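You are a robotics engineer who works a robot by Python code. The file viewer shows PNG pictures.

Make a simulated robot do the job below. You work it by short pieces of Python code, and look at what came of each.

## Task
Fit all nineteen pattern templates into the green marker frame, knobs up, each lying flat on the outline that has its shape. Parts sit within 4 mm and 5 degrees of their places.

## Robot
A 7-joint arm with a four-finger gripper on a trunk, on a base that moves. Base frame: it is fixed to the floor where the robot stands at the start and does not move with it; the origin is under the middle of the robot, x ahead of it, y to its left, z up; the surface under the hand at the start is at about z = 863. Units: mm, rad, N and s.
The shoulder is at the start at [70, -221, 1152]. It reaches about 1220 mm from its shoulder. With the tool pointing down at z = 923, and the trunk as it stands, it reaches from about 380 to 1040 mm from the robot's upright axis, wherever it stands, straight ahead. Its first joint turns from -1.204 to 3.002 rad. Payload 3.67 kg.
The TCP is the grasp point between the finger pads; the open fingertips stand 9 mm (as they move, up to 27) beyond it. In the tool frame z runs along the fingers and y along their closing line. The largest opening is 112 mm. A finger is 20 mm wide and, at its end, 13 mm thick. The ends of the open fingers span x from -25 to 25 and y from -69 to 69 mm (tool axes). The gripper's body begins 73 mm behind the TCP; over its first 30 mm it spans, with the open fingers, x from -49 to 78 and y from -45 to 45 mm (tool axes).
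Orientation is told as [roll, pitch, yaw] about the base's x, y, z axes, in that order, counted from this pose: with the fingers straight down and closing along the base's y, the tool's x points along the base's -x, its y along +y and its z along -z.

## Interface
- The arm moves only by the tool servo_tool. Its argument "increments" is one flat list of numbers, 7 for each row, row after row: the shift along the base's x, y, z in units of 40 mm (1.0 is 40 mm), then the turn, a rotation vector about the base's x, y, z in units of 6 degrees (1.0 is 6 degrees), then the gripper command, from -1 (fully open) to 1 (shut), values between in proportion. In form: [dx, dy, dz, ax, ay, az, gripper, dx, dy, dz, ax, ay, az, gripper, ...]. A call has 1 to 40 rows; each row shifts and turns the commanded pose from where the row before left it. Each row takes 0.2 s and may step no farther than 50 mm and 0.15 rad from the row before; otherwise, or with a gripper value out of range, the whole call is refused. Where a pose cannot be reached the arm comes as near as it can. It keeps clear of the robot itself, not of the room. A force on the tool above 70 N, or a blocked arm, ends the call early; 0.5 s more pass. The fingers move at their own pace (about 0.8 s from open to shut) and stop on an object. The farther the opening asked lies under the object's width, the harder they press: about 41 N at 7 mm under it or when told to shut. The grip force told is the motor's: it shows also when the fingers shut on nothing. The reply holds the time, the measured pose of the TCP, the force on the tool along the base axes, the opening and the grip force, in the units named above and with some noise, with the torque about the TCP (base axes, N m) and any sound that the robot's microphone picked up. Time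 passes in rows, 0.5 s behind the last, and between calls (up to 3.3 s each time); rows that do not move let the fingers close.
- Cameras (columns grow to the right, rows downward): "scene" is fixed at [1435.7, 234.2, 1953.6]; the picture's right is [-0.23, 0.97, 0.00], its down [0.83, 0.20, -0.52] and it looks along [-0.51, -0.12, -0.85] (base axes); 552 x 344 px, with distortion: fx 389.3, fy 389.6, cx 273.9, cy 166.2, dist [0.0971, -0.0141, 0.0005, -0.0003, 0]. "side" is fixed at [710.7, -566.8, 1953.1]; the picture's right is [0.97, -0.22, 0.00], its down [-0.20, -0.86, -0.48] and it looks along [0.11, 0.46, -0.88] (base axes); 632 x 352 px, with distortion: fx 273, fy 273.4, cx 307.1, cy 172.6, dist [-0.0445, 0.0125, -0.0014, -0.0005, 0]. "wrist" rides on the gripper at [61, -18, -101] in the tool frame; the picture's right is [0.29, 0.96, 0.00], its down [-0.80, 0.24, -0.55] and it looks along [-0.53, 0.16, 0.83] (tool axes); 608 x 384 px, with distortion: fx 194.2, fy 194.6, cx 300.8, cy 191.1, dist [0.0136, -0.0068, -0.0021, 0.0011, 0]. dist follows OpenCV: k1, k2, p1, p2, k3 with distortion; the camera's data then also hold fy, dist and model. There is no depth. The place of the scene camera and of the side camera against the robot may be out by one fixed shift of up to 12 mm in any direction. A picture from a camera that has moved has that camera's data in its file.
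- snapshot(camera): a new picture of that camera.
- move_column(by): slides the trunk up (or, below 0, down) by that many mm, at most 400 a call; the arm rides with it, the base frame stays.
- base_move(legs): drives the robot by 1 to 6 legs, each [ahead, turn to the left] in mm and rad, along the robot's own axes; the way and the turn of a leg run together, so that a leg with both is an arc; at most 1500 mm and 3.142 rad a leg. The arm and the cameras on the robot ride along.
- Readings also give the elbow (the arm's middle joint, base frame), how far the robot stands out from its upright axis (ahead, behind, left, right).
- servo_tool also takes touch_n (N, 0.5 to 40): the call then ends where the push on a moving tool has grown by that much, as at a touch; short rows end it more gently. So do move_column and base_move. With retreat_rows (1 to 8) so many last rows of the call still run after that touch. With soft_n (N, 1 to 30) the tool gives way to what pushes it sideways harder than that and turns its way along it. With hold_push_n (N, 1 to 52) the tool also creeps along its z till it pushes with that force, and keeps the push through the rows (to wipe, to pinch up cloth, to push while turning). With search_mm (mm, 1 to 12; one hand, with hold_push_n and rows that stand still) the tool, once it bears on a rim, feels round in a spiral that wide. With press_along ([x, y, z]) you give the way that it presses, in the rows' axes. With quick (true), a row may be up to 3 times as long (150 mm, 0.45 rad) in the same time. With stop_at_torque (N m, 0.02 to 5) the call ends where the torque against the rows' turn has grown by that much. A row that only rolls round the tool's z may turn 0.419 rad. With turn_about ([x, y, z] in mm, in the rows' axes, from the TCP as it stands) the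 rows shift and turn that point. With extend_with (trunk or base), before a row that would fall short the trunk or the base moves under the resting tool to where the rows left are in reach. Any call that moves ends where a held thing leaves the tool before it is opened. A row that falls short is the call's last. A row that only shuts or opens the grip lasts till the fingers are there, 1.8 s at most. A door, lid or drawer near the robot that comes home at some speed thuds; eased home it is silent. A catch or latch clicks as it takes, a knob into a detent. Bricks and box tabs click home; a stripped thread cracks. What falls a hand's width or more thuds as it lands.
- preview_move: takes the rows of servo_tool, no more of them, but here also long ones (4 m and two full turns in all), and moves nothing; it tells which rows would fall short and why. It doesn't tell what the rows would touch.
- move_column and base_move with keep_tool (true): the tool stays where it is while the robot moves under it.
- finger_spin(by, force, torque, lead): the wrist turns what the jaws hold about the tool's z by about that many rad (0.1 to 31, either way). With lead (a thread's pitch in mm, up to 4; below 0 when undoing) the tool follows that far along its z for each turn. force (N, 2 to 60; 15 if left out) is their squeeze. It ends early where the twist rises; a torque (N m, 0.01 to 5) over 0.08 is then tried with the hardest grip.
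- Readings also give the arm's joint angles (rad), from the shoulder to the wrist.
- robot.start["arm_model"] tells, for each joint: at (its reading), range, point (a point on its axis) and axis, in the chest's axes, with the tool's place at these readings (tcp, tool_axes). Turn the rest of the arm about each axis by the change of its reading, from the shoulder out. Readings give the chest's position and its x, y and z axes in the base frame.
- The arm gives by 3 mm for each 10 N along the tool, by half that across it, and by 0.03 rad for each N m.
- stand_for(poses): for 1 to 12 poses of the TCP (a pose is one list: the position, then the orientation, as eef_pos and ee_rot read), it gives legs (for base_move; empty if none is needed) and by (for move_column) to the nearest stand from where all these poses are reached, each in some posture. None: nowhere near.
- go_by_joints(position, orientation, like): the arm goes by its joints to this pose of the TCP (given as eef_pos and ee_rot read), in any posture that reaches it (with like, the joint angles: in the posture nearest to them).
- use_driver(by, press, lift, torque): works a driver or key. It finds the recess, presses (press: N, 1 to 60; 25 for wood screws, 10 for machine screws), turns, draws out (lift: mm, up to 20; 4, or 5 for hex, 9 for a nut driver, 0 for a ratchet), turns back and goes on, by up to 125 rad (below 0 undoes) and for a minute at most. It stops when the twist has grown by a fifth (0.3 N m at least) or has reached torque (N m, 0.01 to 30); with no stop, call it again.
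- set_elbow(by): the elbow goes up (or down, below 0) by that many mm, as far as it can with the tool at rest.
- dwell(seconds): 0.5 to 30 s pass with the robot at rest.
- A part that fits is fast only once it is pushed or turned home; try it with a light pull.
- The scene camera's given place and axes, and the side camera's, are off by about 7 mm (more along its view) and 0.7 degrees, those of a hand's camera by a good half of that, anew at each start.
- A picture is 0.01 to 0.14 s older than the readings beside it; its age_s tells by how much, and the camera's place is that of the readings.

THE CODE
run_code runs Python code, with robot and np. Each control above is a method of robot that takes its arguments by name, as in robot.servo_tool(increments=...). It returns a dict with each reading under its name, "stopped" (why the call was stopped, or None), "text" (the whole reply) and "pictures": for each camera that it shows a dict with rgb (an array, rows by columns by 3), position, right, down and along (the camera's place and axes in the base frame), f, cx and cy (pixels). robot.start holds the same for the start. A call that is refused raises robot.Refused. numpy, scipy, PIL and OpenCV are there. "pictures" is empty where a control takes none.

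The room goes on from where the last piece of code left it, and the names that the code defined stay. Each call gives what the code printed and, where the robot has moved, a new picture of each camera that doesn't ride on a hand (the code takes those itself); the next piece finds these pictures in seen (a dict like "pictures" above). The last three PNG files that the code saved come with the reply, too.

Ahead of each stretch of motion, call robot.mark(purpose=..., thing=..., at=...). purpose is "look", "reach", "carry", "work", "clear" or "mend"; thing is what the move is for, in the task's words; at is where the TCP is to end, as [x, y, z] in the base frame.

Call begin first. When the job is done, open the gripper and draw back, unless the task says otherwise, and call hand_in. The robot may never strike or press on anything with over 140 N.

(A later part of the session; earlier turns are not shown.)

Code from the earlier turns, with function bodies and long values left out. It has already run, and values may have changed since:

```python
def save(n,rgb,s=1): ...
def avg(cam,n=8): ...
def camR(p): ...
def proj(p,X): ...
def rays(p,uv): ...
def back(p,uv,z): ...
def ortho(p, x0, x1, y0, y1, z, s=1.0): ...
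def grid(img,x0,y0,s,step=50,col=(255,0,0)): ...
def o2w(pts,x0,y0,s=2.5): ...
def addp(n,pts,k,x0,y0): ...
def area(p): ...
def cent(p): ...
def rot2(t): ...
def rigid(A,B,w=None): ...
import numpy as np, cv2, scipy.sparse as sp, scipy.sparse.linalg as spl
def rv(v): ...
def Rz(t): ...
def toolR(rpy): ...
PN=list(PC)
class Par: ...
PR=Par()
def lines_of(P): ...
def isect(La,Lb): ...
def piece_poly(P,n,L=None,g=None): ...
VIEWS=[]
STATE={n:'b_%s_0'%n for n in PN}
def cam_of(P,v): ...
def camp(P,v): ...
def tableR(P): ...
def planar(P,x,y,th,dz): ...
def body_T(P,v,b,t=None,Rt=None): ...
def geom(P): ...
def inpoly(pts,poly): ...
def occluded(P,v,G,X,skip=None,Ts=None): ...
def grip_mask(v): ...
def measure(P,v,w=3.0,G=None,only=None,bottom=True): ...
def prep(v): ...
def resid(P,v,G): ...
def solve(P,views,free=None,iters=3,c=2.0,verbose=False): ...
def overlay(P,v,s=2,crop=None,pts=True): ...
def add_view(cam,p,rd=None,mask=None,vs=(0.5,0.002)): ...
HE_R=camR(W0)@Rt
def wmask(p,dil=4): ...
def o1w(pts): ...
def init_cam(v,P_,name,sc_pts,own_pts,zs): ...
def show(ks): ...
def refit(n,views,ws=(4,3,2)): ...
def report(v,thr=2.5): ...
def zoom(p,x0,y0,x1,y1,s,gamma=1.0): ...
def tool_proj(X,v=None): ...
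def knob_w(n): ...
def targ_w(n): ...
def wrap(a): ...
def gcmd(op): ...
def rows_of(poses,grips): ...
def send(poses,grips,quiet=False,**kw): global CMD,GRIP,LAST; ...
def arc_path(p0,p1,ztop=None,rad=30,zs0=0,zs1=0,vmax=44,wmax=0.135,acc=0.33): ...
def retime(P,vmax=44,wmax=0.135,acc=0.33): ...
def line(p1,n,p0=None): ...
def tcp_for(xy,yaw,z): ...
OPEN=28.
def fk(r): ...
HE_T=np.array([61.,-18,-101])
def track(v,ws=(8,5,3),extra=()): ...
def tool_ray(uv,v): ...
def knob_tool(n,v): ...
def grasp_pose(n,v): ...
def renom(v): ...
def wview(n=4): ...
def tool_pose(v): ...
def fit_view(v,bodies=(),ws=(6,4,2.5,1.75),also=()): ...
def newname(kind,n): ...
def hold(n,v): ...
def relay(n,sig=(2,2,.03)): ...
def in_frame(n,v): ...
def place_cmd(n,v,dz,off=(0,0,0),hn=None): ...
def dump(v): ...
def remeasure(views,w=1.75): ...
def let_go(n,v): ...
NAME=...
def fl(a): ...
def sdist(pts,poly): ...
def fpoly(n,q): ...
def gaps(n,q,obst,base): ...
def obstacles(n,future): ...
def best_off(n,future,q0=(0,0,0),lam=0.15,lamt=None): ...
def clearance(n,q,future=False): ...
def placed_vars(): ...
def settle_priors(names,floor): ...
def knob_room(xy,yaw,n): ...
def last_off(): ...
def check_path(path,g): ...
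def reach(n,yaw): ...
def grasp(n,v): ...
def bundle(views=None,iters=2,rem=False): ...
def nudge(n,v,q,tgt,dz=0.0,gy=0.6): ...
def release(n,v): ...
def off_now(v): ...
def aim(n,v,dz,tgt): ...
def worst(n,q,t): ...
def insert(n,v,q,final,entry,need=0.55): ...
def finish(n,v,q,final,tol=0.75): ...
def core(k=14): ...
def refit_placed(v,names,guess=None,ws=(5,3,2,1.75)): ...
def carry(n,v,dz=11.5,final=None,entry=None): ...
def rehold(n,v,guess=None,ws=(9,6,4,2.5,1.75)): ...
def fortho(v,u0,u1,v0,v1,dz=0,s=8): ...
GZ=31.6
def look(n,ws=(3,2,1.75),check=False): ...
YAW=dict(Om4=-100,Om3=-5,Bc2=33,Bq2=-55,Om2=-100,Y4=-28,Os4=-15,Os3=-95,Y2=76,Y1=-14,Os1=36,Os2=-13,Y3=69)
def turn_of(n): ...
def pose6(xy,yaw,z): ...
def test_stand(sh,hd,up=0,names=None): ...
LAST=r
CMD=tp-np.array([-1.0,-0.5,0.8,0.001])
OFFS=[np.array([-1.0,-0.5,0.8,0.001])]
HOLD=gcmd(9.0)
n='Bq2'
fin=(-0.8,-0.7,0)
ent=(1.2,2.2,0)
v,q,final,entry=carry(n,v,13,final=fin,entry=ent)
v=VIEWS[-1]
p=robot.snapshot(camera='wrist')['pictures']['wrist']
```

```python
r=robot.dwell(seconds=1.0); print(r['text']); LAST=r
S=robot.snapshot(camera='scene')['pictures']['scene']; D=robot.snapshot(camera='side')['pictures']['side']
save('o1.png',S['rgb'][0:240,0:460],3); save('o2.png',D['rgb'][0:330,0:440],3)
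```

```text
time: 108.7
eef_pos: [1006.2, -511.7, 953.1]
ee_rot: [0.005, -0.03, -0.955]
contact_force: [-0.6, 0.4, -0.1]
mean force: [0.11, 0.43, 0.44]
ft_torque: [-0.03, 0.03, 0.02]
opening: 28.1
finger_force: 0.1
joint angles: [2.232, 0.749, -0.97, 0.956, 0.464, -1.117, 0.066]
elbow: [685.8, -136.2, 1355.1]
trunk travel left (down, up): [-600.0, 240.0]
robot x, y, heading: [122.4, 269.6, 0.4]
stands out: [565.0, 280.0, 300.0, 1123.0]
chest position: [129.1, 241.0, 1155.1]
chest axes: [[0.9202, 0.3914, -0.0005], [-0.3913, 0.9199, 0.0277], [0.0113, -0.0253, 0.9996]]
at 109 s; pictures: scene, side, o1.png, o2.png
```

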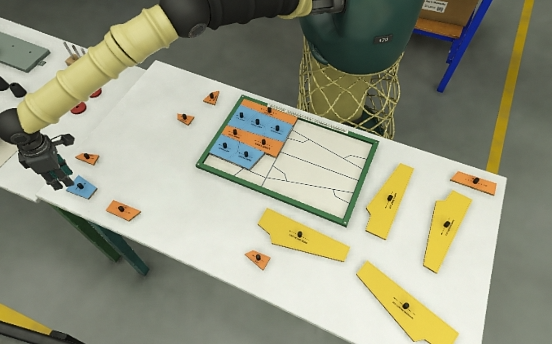

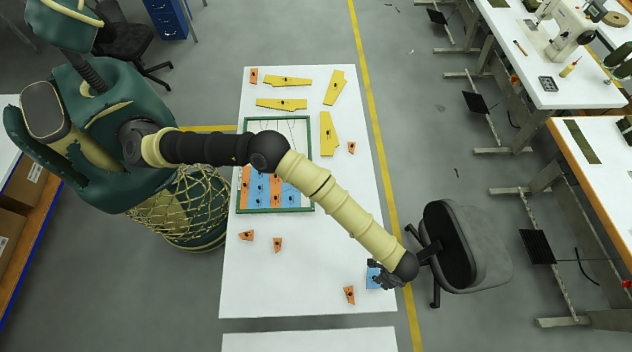

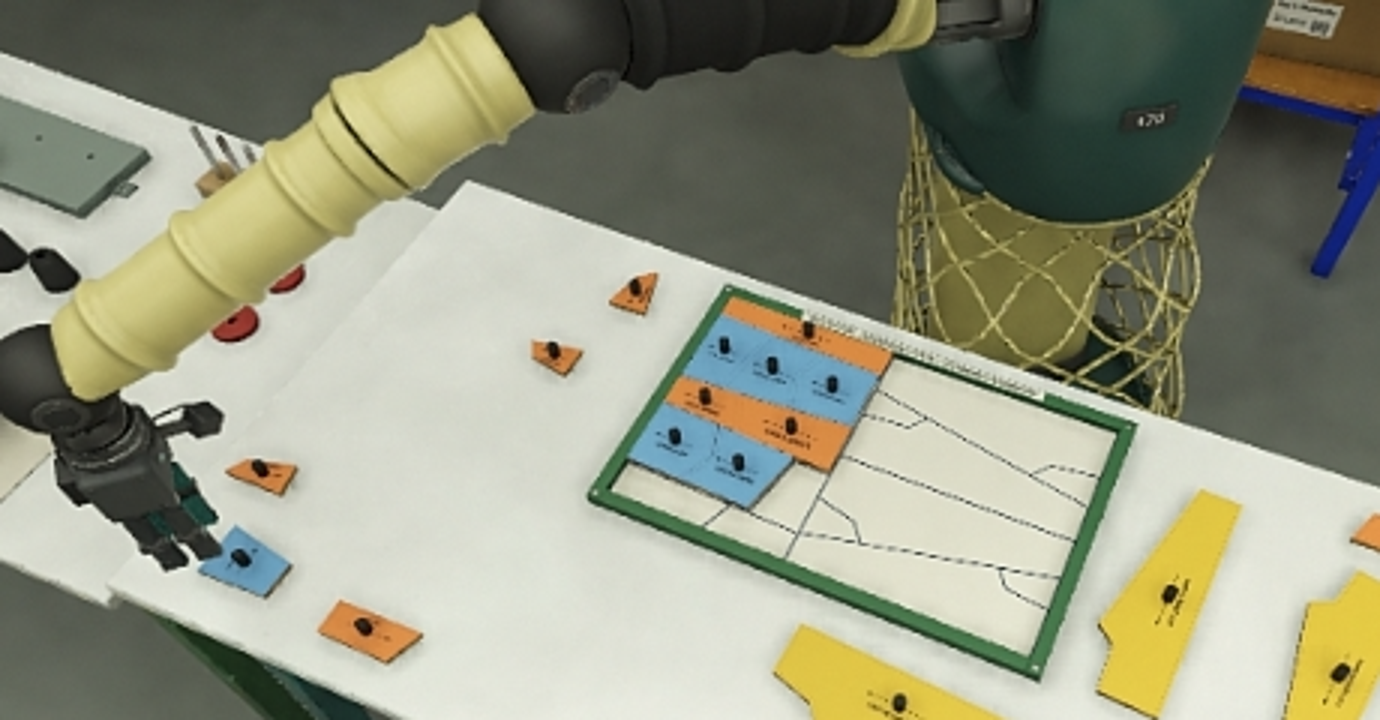

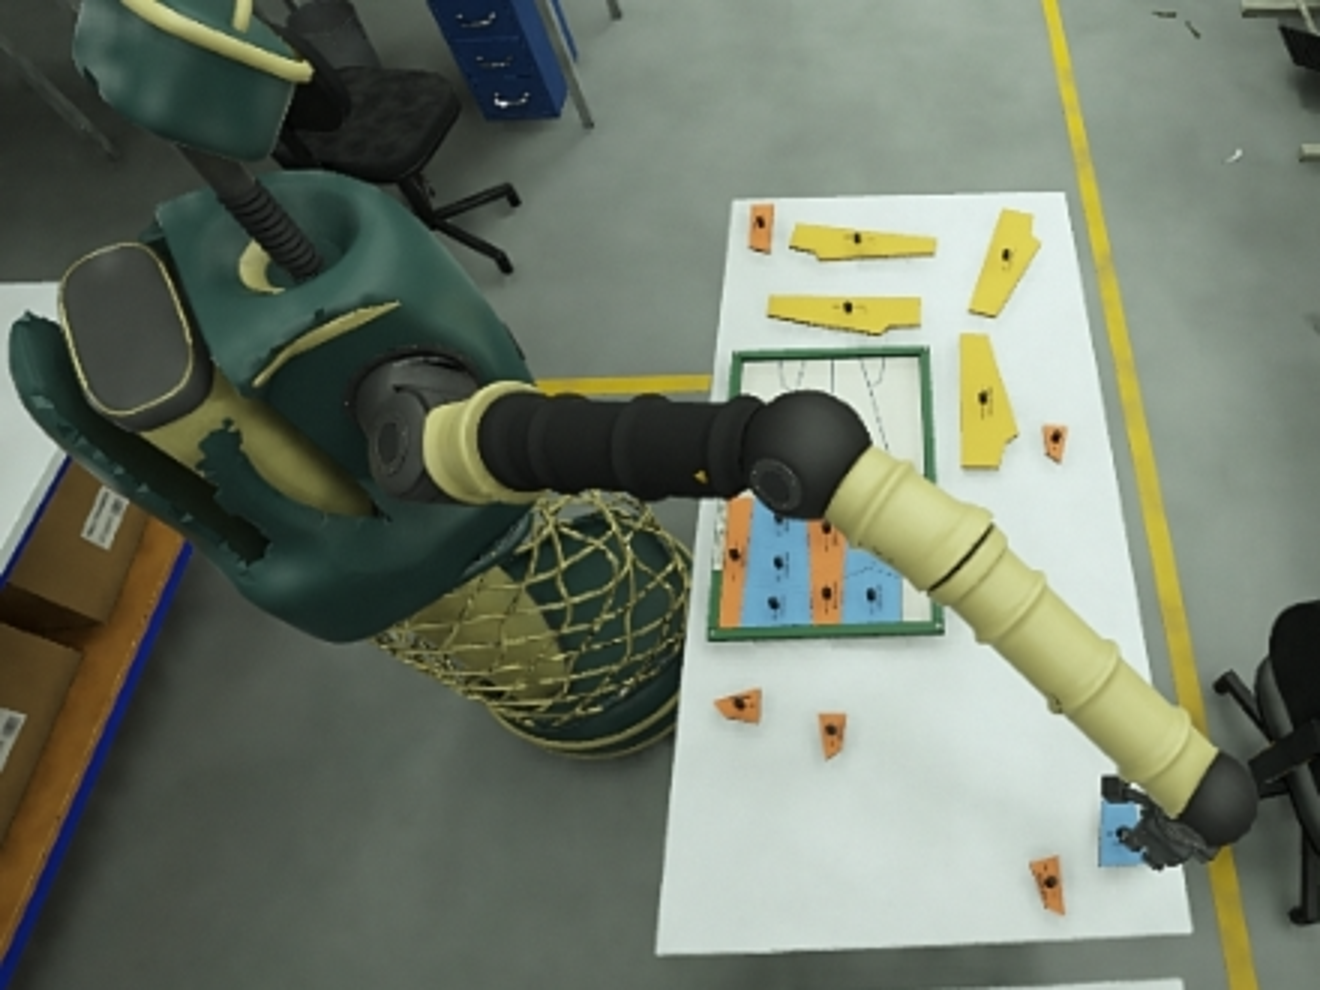

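```python
for k in range(4):
    r=robot.dwell(seconds=0.5); LAST=r
    print(r['time'],r['eef_pos'],r['ee_rot'],'chest',r['chest position'],'roll',r['chest axes'][1][2],'pitch',r['chest axes'][0][2],r['joint angles'],r['robot x, y, heading'])
    if abs(r['chest axes'][1][2])>0.04: break
```

```text
109.2 [999.0, -511.3, 936.2] [0.0, 0.002, -0.962] chest [127.7, 247.1, 1154.2] roll 0.0236 pitch -0.0003 [2.201, 0.775, -0.949, 0.932, 0.466, -1.141, 0.072] [122.3, 269.6, 0.4]
109.7 [998.9, -513.4, 937.1] [0.002, 0.0, -0.962] chest [127.6, 245.4, 1154.6] roll 0.025 pitch -0.0003 [2.203, 0.773, -0.951, 0.934, 0.466, -1.14, 0.07] [122.3, 269.6, 0.4]
110.2 [999.8, -512.5, 938.1] [0.002, -0.002, -0.962] chest [127.8, 244.9, 1154.7] roll 0.0255 pitch -0.0003 [2.206, 0.77, -0.953, 0.939, 0.466, -1.138, 0.07] [122.3, 269.6, 0.4]
110.7 [999.7, -512.4, 938.2] [0.002, -0.002, -0.962] chest [127.8, 244.9, 1154.7] roll 0.0254 pitch -0.0003 [2.206, 0.77, -0.953, 0.941, 0.466, -1.138, 0.07] [122.3, 269.6, 0.4]
at 111 s; pictures: scene, side
```

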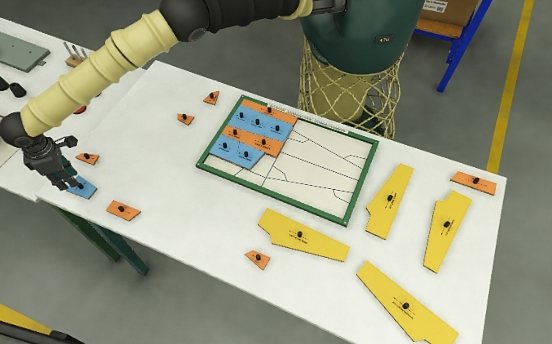

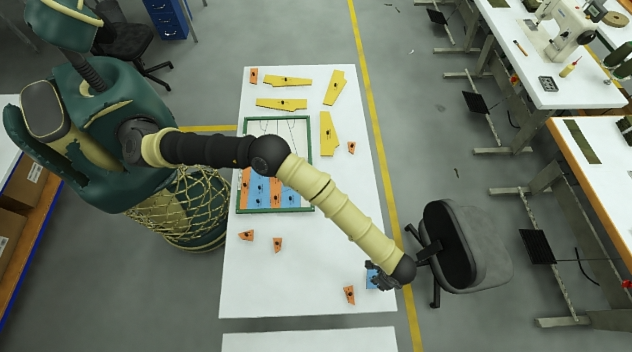

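```python
bad=VIEWS[-1]; bad['obs']=[]; prep(bad); bad['op']=0   # taken while rocking: not used for the map
v=wview(); print(fit_view(v,[],ws=(8,5,3,2,1.75))); dump(v); report(v); print(knob_w(n),knob_tool(n,v))
save('o1.png',overlay(PR,v,2,(60,0,560,290),pts=False))
assert len(v['ei'].get(n,[]))>=8
k=knob_w(n); goal=tcp_for(k,CMD[3],k[2]+GZ+21)-np.array([-1.2,-1.0,0.8,0]); print(goal-CMD)
robot.mark(purpose='reach',thing=NAME[n],at=fl(goal-[0,0,21,0]))
r=send(list(line(goal,6))+[goal]*2,[gcmd(OPEN)]*8); print(r['chest axes'][1][2])
v=wview(); print(fit_view(v,[],ws=(8,5,3,2,1.75))); dump(v); report(v); print(knob_tool(n,v))
save('o2.png',overlay(PR,v,2,(60,0,560,290),pts=False))
```

```text
0.41689211395382797
view 51 tool [ 998.27 -511.82  938.62] -0.9611 [ 0.0016 -0.0035] tool-cmd [-3.91 -4.74  4.02] -0.0012 n 54
51 wrist 54 med 0.42 [('Om2', 5, 'bot', -0.5)]
[ 991.92387336 -496.08300725  866.36642719] [16.78822346  3.69293599 72.20234764]
[ -0.45495402  -0.2938645  -16.43778591   0.        ]
t 112.5 cmd [1001.7 -507.4  918.2] -0.9599 pos [1000.0, -511.6, 921.6] [0.002, -0.002, -0.962] F [0.4, 0.4, 0.2] op 28.1 0.1 
0.026
0.5403749598570924
view 52 tool [ 998.6  -511.95  921.64] -0.9611 [ 0.002  -0.0028] tool-cmd [-3.13 -4.58  3.47] -0.0012 n 50
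52 wrist 50 med 0.54 [('Om2', 5, 'bot', -0.66), ('Om2', 5, 'bot', -0.5)]
[16.98100196  3.50357009 55.2288064 ]
at 112 s; pictures: scene, side, o1.png, o2.png
```

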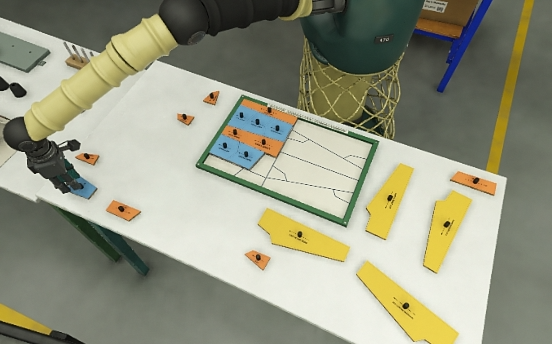

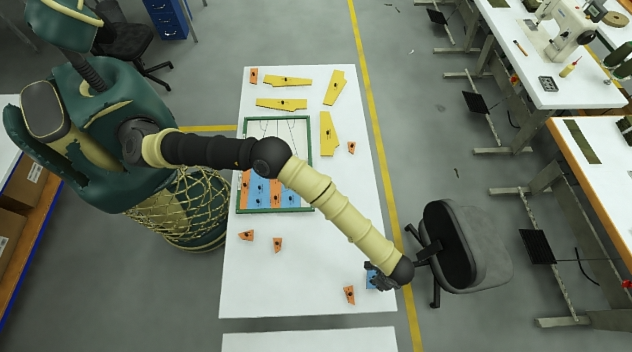

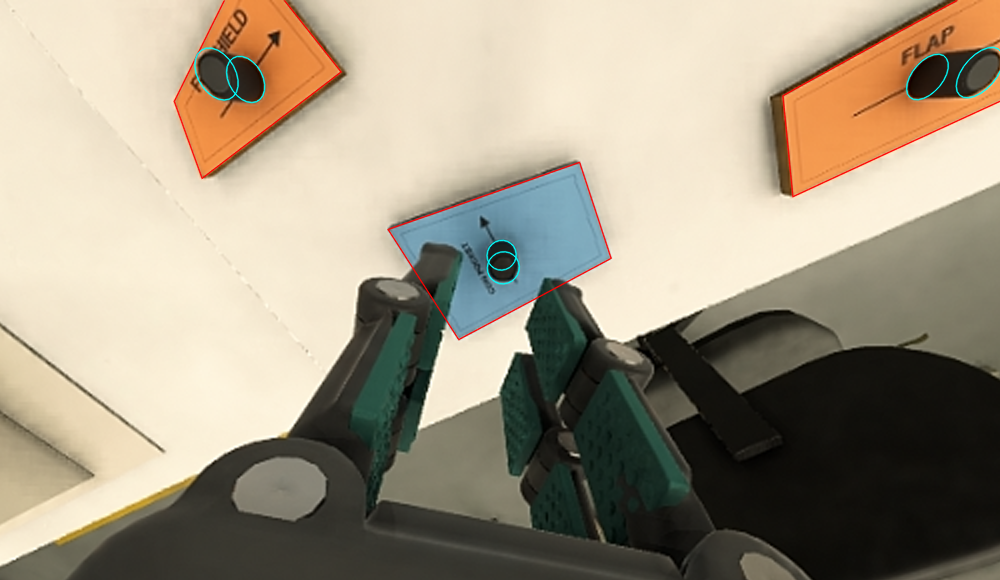

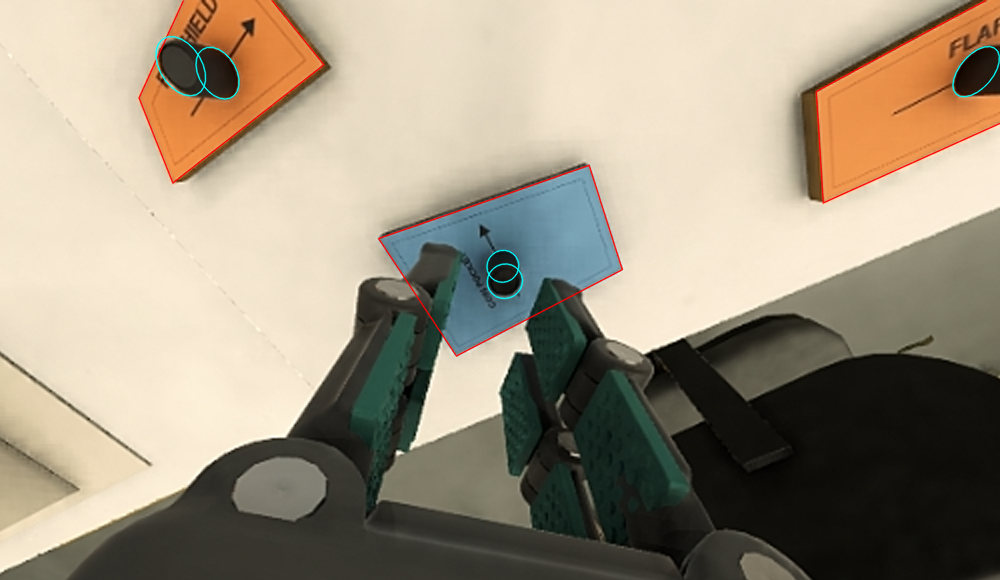

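```python
v=grasp(n,v); print(LAST['chest axes'][1][2]); print(knob_tool(n,v))
assert 29<knob_tool(n,v)[2]<34
final=np.array(fin,float); entry=np.array(ent,float)
goal=place_cmd(n,v,14,entry)+(off_now(v)-np.mean(OFFS[-8:],0))
path=list(arc_path(CMD,goal,ztop=goal[2]+55,zs0=30,zs1=20,vmax=30,acc=0.2))+[goal]; print(len(path)); g=[HOLD]*len(path); check_path(path,g)
robot.mark(purpose='carry',thing=NAME[n],at=fl(goal-[0,0,14,0]))
r=send(path,g); print(r['chest axes'][1][2],r['chest position'],r['robot x, y, heading'])
v,q=look(n,ws=(5,3,2,1.75),check=True); save('o2.png',overlay(PR,v,3,(0,0,608,300),pts=False))
```

```text
t 114.0 cmd [1002.7 -504.3  894.5] -0.9599 pos [1000.9, -508.1, 898.0] [0.004, 0.006, -0.965] F [0.9, 0.2, 0.4] op 12.8 15.7 
view 53 tool [ 999.85 -508.14  897.17] -0.9647 [0.0042 0.0091] tool-cmd [-2.87 -3.8   2.64] -0.0048 n 52
53 wrist 52 med 0.65 [('Om2', 5, 'bot', -0.65), ('Om2', 5, 'bot', -0.73)]
shift in grasp [ 0.265  0.241 -0.001] knob [14.2  0.6 30.9]
0.0264
[14.19444453  0.57564629 30.94035945]
28
t 119.9 cmd [799.6  38.1 915.9] 0.5633 pos [798.3, 36.4, 916.4] [0.005, 0.005, 0.561] F [0.2, 0.7, -0.5] op 12.8 16.0 
0.0005 [115.6, 271.0, 1150.7] [122.3, 269.7, 0.4]
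  in-hand change [ 0.082 -0.03  -0.204 -0.001 -0.002 -0.002] +- [0.053 0.135 0.104 0.003 0.007 0.019]
view 54 tool [799.22  36.77 917.13] 0.5611 [0.0042 0.0049] tool-cmd [-0.36 -1.36  1.22] -0.0022 n 90
54 wrist 90 med 0.42 [('Bv1', 12, 'seam', -0.26)]
  med 0.42 own 8 hand [17.2306 -0.7115 30.7777 -0.7522 -0.005  -0.0094] 
  in frame [ 2.3969  2.0838 -0.0046 14.1099  0.0036  0.0027] clear {'Bc2': 4.02, 'Om3': 3.53}
at 120 s; pictures: scene, side, o2.png
```

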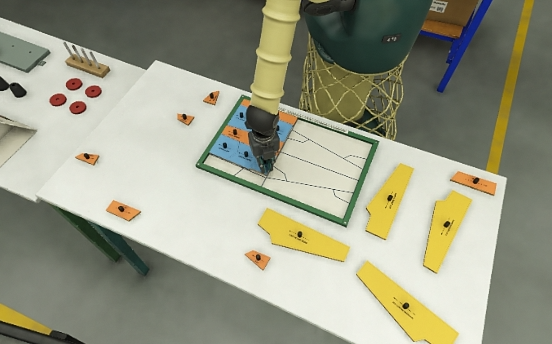

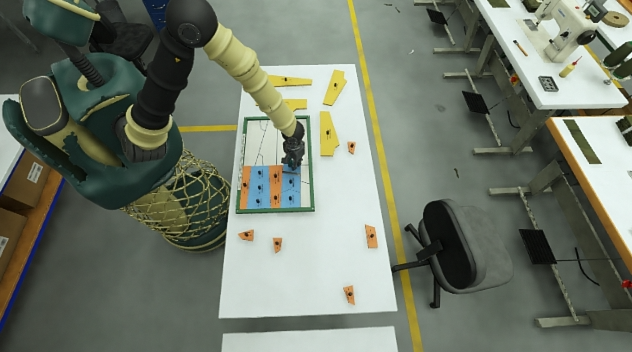

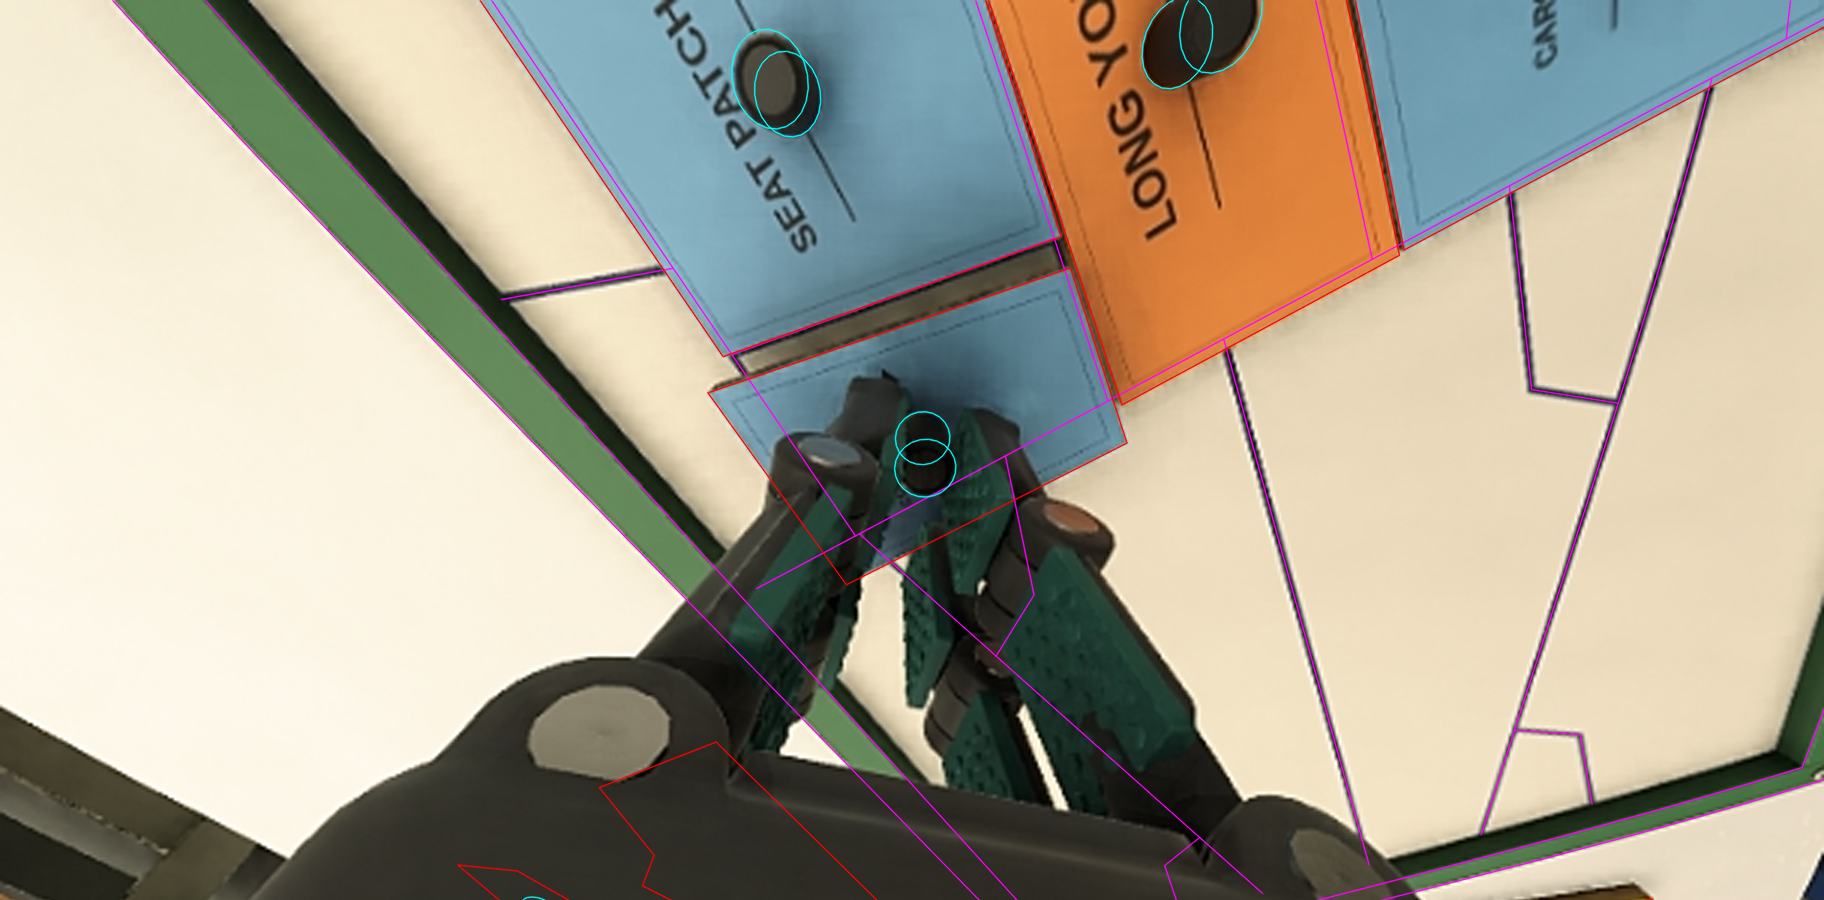

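```python
v,q=insert(n,v,q,final,entry)
v=finish(n,v,q,final,tol=1.0)
def core(k=14):
    ws=[x for x in VIEWS if x['cam']=='wrist' and x['obs']]; keep=[x for x in ws[:-k] if x.get('key') or x['op']>20 ] if len(ws)>k else []
    return VIEWS[:2]+keep+ws[-k:]
bundle(core())
n='Om4'
print(best_off(n,True),best_off(n,False,lam=0.2,lamt=1),clearance(n,(0,0,0)),clearance(n,(-0.3,1.8,0)))
```

```text
down [ -3.3673  -2.1952 -14.4095   0.0029]
t 122.1 cmd [796.2  35.9 901.5] 0.5661 pos [796.6, 35.4, 902.4] [0.003, 0.007, 0.57] F [0.1, -1.0, 0.1] op 12.8 15.2 
view 55 tool [796.2   34.73 903.03] 0.5702 [0.002  0.0063] tool-cmd [-0.02 -1.2   1.53] 0.0041 n 88
55 wrist 88 med 0.54 [('Bv1', 12, 'seam', -0.28)]
  med 0.55 own 8 hand [17.2316 -0.7078 30.7508 -0.7526 -0.006  -0.0092] 
  in frame [-0.0742 -0.6636  0.0042  0.0681  0.0047 -0.0007] clear {'Bc2': 0.49, 'Om3': 1.29}
  worst vertex 0.88 torque [-0.07, -0.04, 0.0]
t 123.4 cmd [796.2  35.9 939.5] 0.5661 pos [796.0, 35.7, 941.1] [0.003, 0.007, 0.57] F [-1.2, 0.1, 1.1] op 27.8 0.0 
view 56 tool [795.5   35.18 940.7 ] 0.5701 [0.0019 0.0052] tool-cmd [-0.71 -0.75  1.2 ] 0.0039 n 108
56 wrist 108 med 0.37 [('Ol', 1, 'top', 0.61), ('Ol', 1, 'top', 0.6)]
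placed Bq2 [-0.0742 -0.6636  0.0042] -> [-0.1431 -0.0212  0.0053] {'Bc2': 0.87, 'Om3': 1.26} | neighbours moved {'Bc2': [-0.04, 0.174, -0.001], 'Om3': [-0.058, 0.147, -0.001]}
bundle 31 0.457 10 s {'z0': 857.9, 'zq': 0.69, 'zs': 5.39, 'th': 8.19, 'hr': 13.93, 'wr': 15.29, 'hu': 150.74, 'hv': 240.86, 'g': 0.52, 'eb': 0.61, 'sl': 3.51} [-1.3545  0.782  -0.2304  0.0078  0.0055  0.0013] [722.2422  96.5162  -0.1863]
[-0.31759307  0.09788173  0.0013716 ] [-0.25975114  0.42575622  0.00017843] {'rail': 0.73, 'Bc2': 1.51, 'Bv2': 1.33} {'rail': 1.03, 'Bc2': 1.15, 'Bv2': 0.98}
at 123 s; pictures: scene, side, o2.png, o3.png
```

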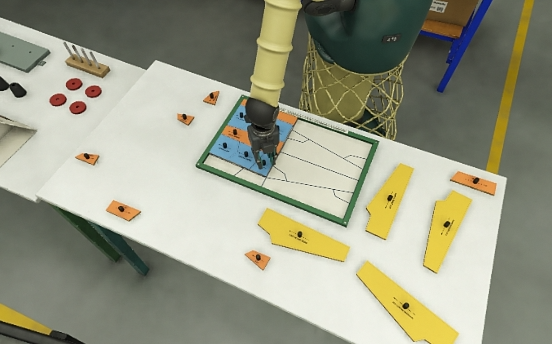

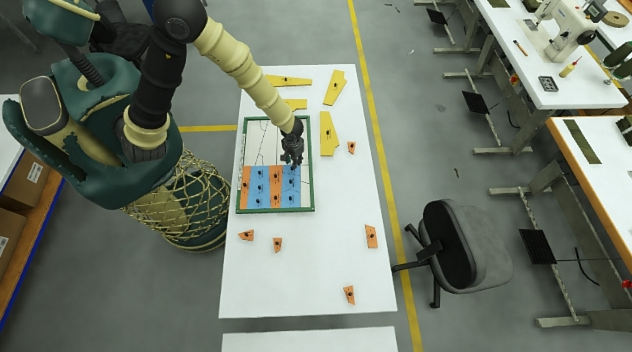

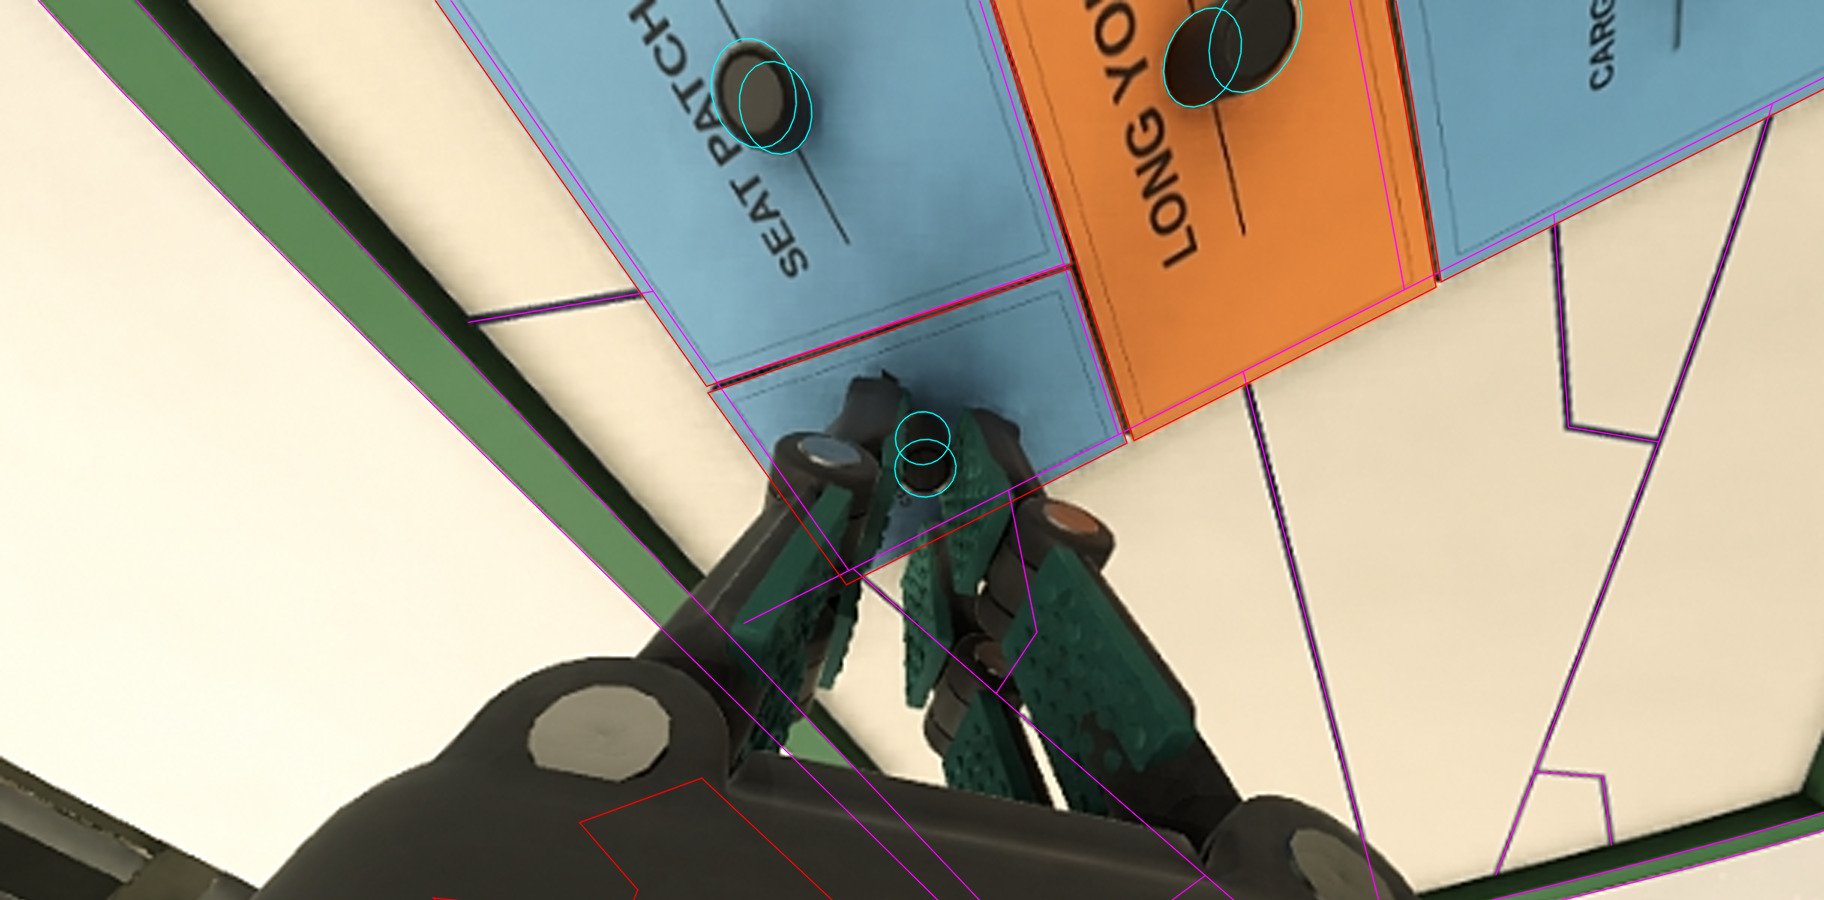

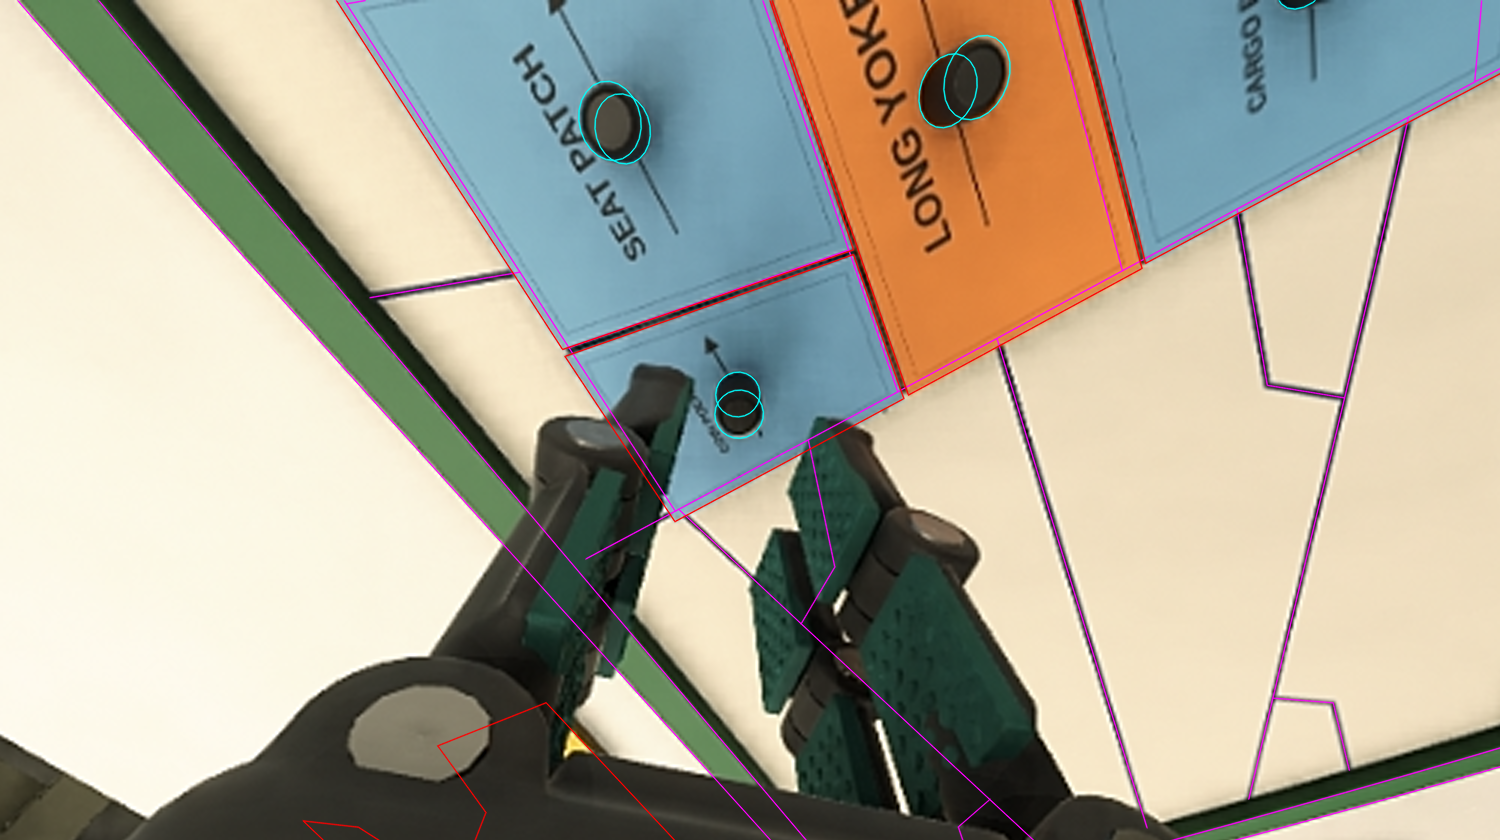

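```python
n='Om4'
fin=(-0.3,-0.15,0); ent=(-0.28,1.5,0)
v=reach(n,np.radians(155)); print(LAST['chest axes'][1][2],LAST['chest axes'][0][2],LAST['joint angles']); v=grasp(n,v); v,q,final,entry=carry(n,v,13,final=fin,entry=ent); print(LAST['joint angles'])
```

```text
room pick (99, None)
t 127.7 cmd [679.3 682.2 934.4] 2.7053 pos [679.1, 681.2, 934.6] [0.007, 0.002, 2.71] F [0.2, -0.4, 0.8] op 27.8 0.1 
view 57 tool [679.82 681.97 934.7 ] 2.7088 [0.0085 0.0021] tool-cmd [ 0.51 -0.19  0.34] 0.0035 n 42
57 wrist 42 med 0.46 []
med 0.46 own edges 8 rms px 0.09 max 0.2 moved [ 0.433  0.056 -0.004] knob [14.3  0.3 68.8]
0.0003 -0.0002 [2.391, -0.243, 0.545, 1.693, -0.318, -0.721, -1.506]
t 129.8 cmd [678.9 682.8 897.1] 2.7053 pos [678.2, 682.6, 897.9] [0.008, 0.002, 2.709] F [0.3, 0.7, 0.7] op 13.4 16.4 
view 58 tool [678.51 683.55 897.25] 2.708 [ 0.0081 -0.0003] tool-cmd [-0.4   0.8   0.11] 0.0027 n 42
58 wrist 42 med 0.59 []
shift in grasp [ 0.379  1.027 -0.   ] knob [16.2  0.4 31.3]
final [-0.3  -0.15  0.  ] {'rail': 0.58, 'Bc2': 1.21, 'Bv2': 1.03, 'Om2': 1.14} entry [-0.28  1.5   0.  ] {'rail': 1.01, 'Bc2': 1.18, 'Bv2': 1.01} room (40.3, 'Bv2')
t 135.7 cmd [ 830.5 -110.1  915.4] -0.4472 pos [830.1, -109.8, 915.8] [0.004, 0.007, -0.444] F [0.8, -0.3, -0.9] op 13.4 16.2 
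  in-hand change [ 0.111  0.204 -0.133 -0.003 -0.007 -0.002] +- [0.108 0.184 0.151 0.002 0.009 0.006]
view 59 tool [ 830.53 -111.08  916.64] -0.4449 [0.004 0.007] tool-cmd [ 0.   -0.96  1.28] 0.0023 n 96
59 wrist 96 med 0.52 [('F', 24, 'rin', 0.76), ('F', 24, 'rin', 0.56), ('Bc2', 14, 'seam', 0.32)]
  med 0.53 own 7 hand [15.4863 -3.4185 31.2434  0.2584 -0.0095 -0.0015] 
  in frame [ 0.5869  1.8428 -0.0002 13.251  -0.0069 -0.0036] clear {'rail': 0.13, 'Bc2': 2.05, 'Bv2': 1.85}
[2.522, 0.293, -0.726, 2.005, 0.436, -0.538, -0.284]
at 136 s; pictures: scene, side, o1.png, o2.png
```

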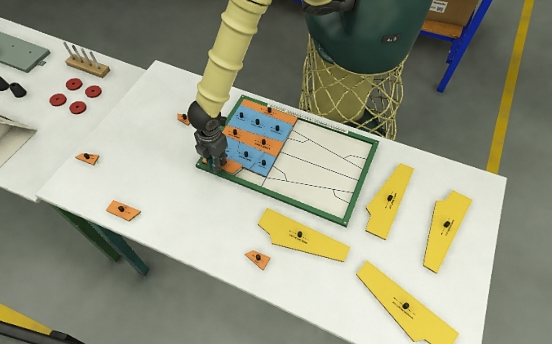

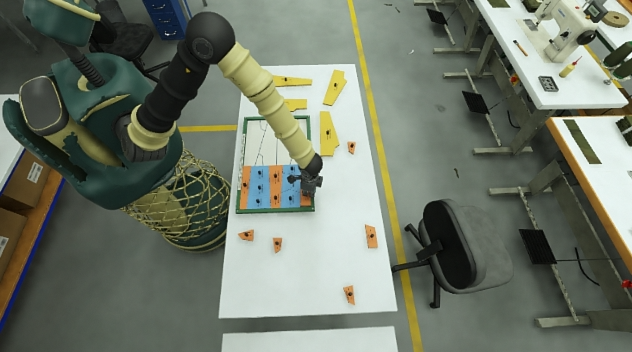

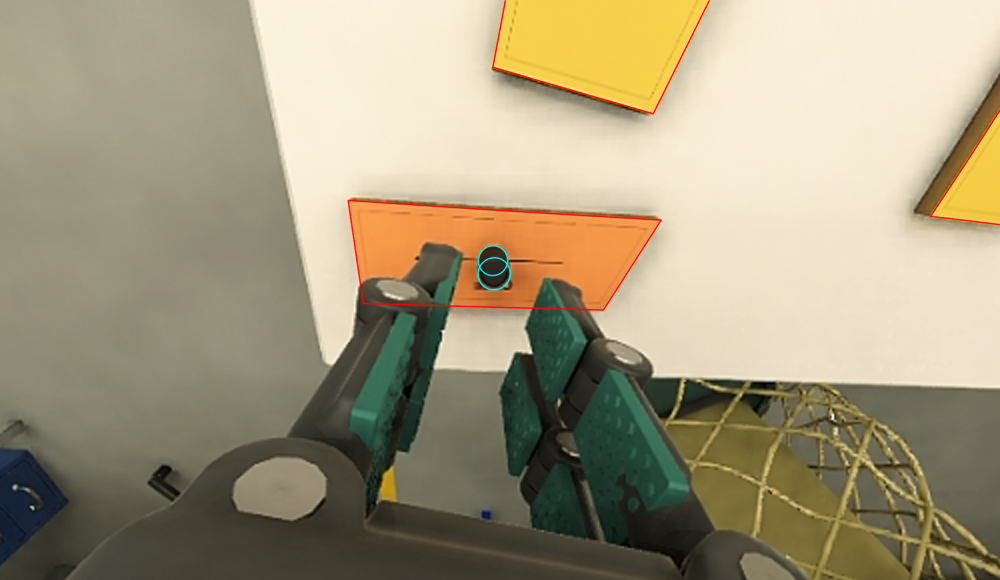

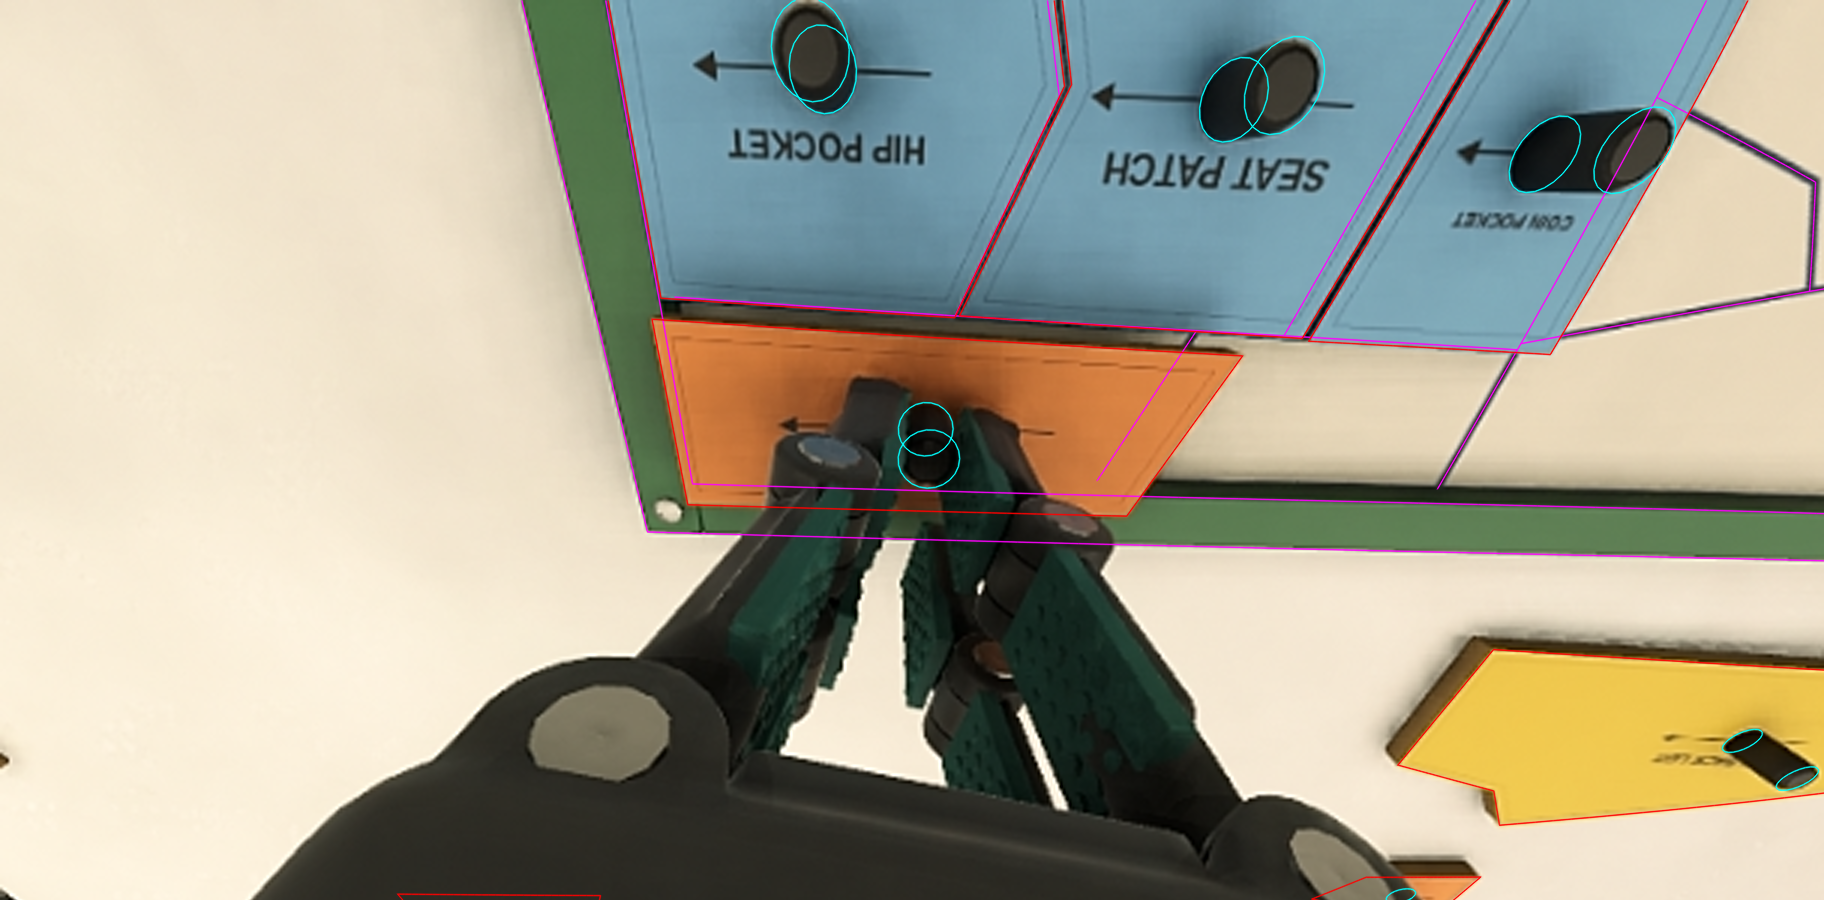

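```python
v,q=insert(n,v,q,final,entry)
v=finish(n,v,q,final,tol=1.0)
```

```text
line up [-0.5316 -0.1369 -3.0509  0.0009]
t 136.3 cmd [ 830.  -110.3  912.3] -0.4463 pos [830.2, -111.2, 913.0] [0.004, 0.005, -0.445] F [0.3, 0.2, 0.4] op 13.4 16.1 
view 60 tool [ 829.92 -111.21  913.37] -0.444 [0.0037 0.0048] tool-cmd [-0.08 -0.94  1.06] 0.0023 n 98
60 wrist 98 med 0.6 [('F', 24, 'rin', 0.76), ('F', 24, 'rin', 0.63), ('Bc2', 14, 'seam', 0.42), ('Bc2', 14, 'seam', 0.33)]
  med 0.62 own 8 hand [15.5054 -3.3883 31.2293  0.258  -0.0106 -0.0018] 
  in frame [ 0.064   1.6025  0.0003  9.9635 -0.0047 -0.0056] clear {'rail': 0.65, 'Bc2': 1.49, 'Bv2': 1.37}
down [ -0.3904  -1.6269 -10.263    0.0003]
t 137.7 cmd [ 829.6 -111.9  902. ] -0.446 pos [829.1, -112.9, 903.3] [0.004, 0.005, -0.445] F [0.4, 0.1, 1.0] op 13.4 16.3 
view 61 tool [ 829.06 -112.5   903.53] -0.444 [0.0035 0.0052] tool-cmd [-0.56 -0.61  1.49] 0.002 n 98
61 wrist 98 med 0.53 [('F', 24, 'rin', 0.77), ('Bc2', 14, 'seam', 0.44), ('Bc2', 14, 'seam', 0.34), ('Y1', 13, 'seam', 0.43), ('Y1', 13, 'seam', 0.55)]
  med 0.52 own 8 hand [15.4908 -3.369  31.236   0.2576 -0.0111 -0.0036] 
  in frame [-0.5464  0.1891 -0.0001  0.1268 -0.0036 -0.0067] clear {'rail': 0.92, 'Bc2': 0.96, 'Bv2': 0.77}
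  worst vertex 0.42 torque [0.04, -0.02, -0.04]
t 139.0 cmd [ 829.6 -111.9  940. ] -0.446 pos [829.2, -111.5, 941.7] [0.004, 0.005, -0.445] F [-0.4, 0.0, -0.2] op 28.4 0.1 
view 62 tool [ 828.72 -112.13  940.84] -0.4443 [0.0044 0.005 ] tool-cmd [-0.9  -0.24  0.8 ] 0.0017 n 106
62 wrist 106 med 0.44 [('F', 24, 'rin', 0.86)]
placed Om4 [-0.5464  0.1891 -0.0001] -> [-0.557  -0.1663  0.0009] {'rail': 0.55, 'Bc2': 0.9, 'Bv2': 0.73} | neighbours moved {'Bc2': [0.021, -0.021, 0.002], 'Bv2': [-0.025, 0.121, -0.003]}
at 139 s; pictures: scene, side, o2.png, o3.png
```

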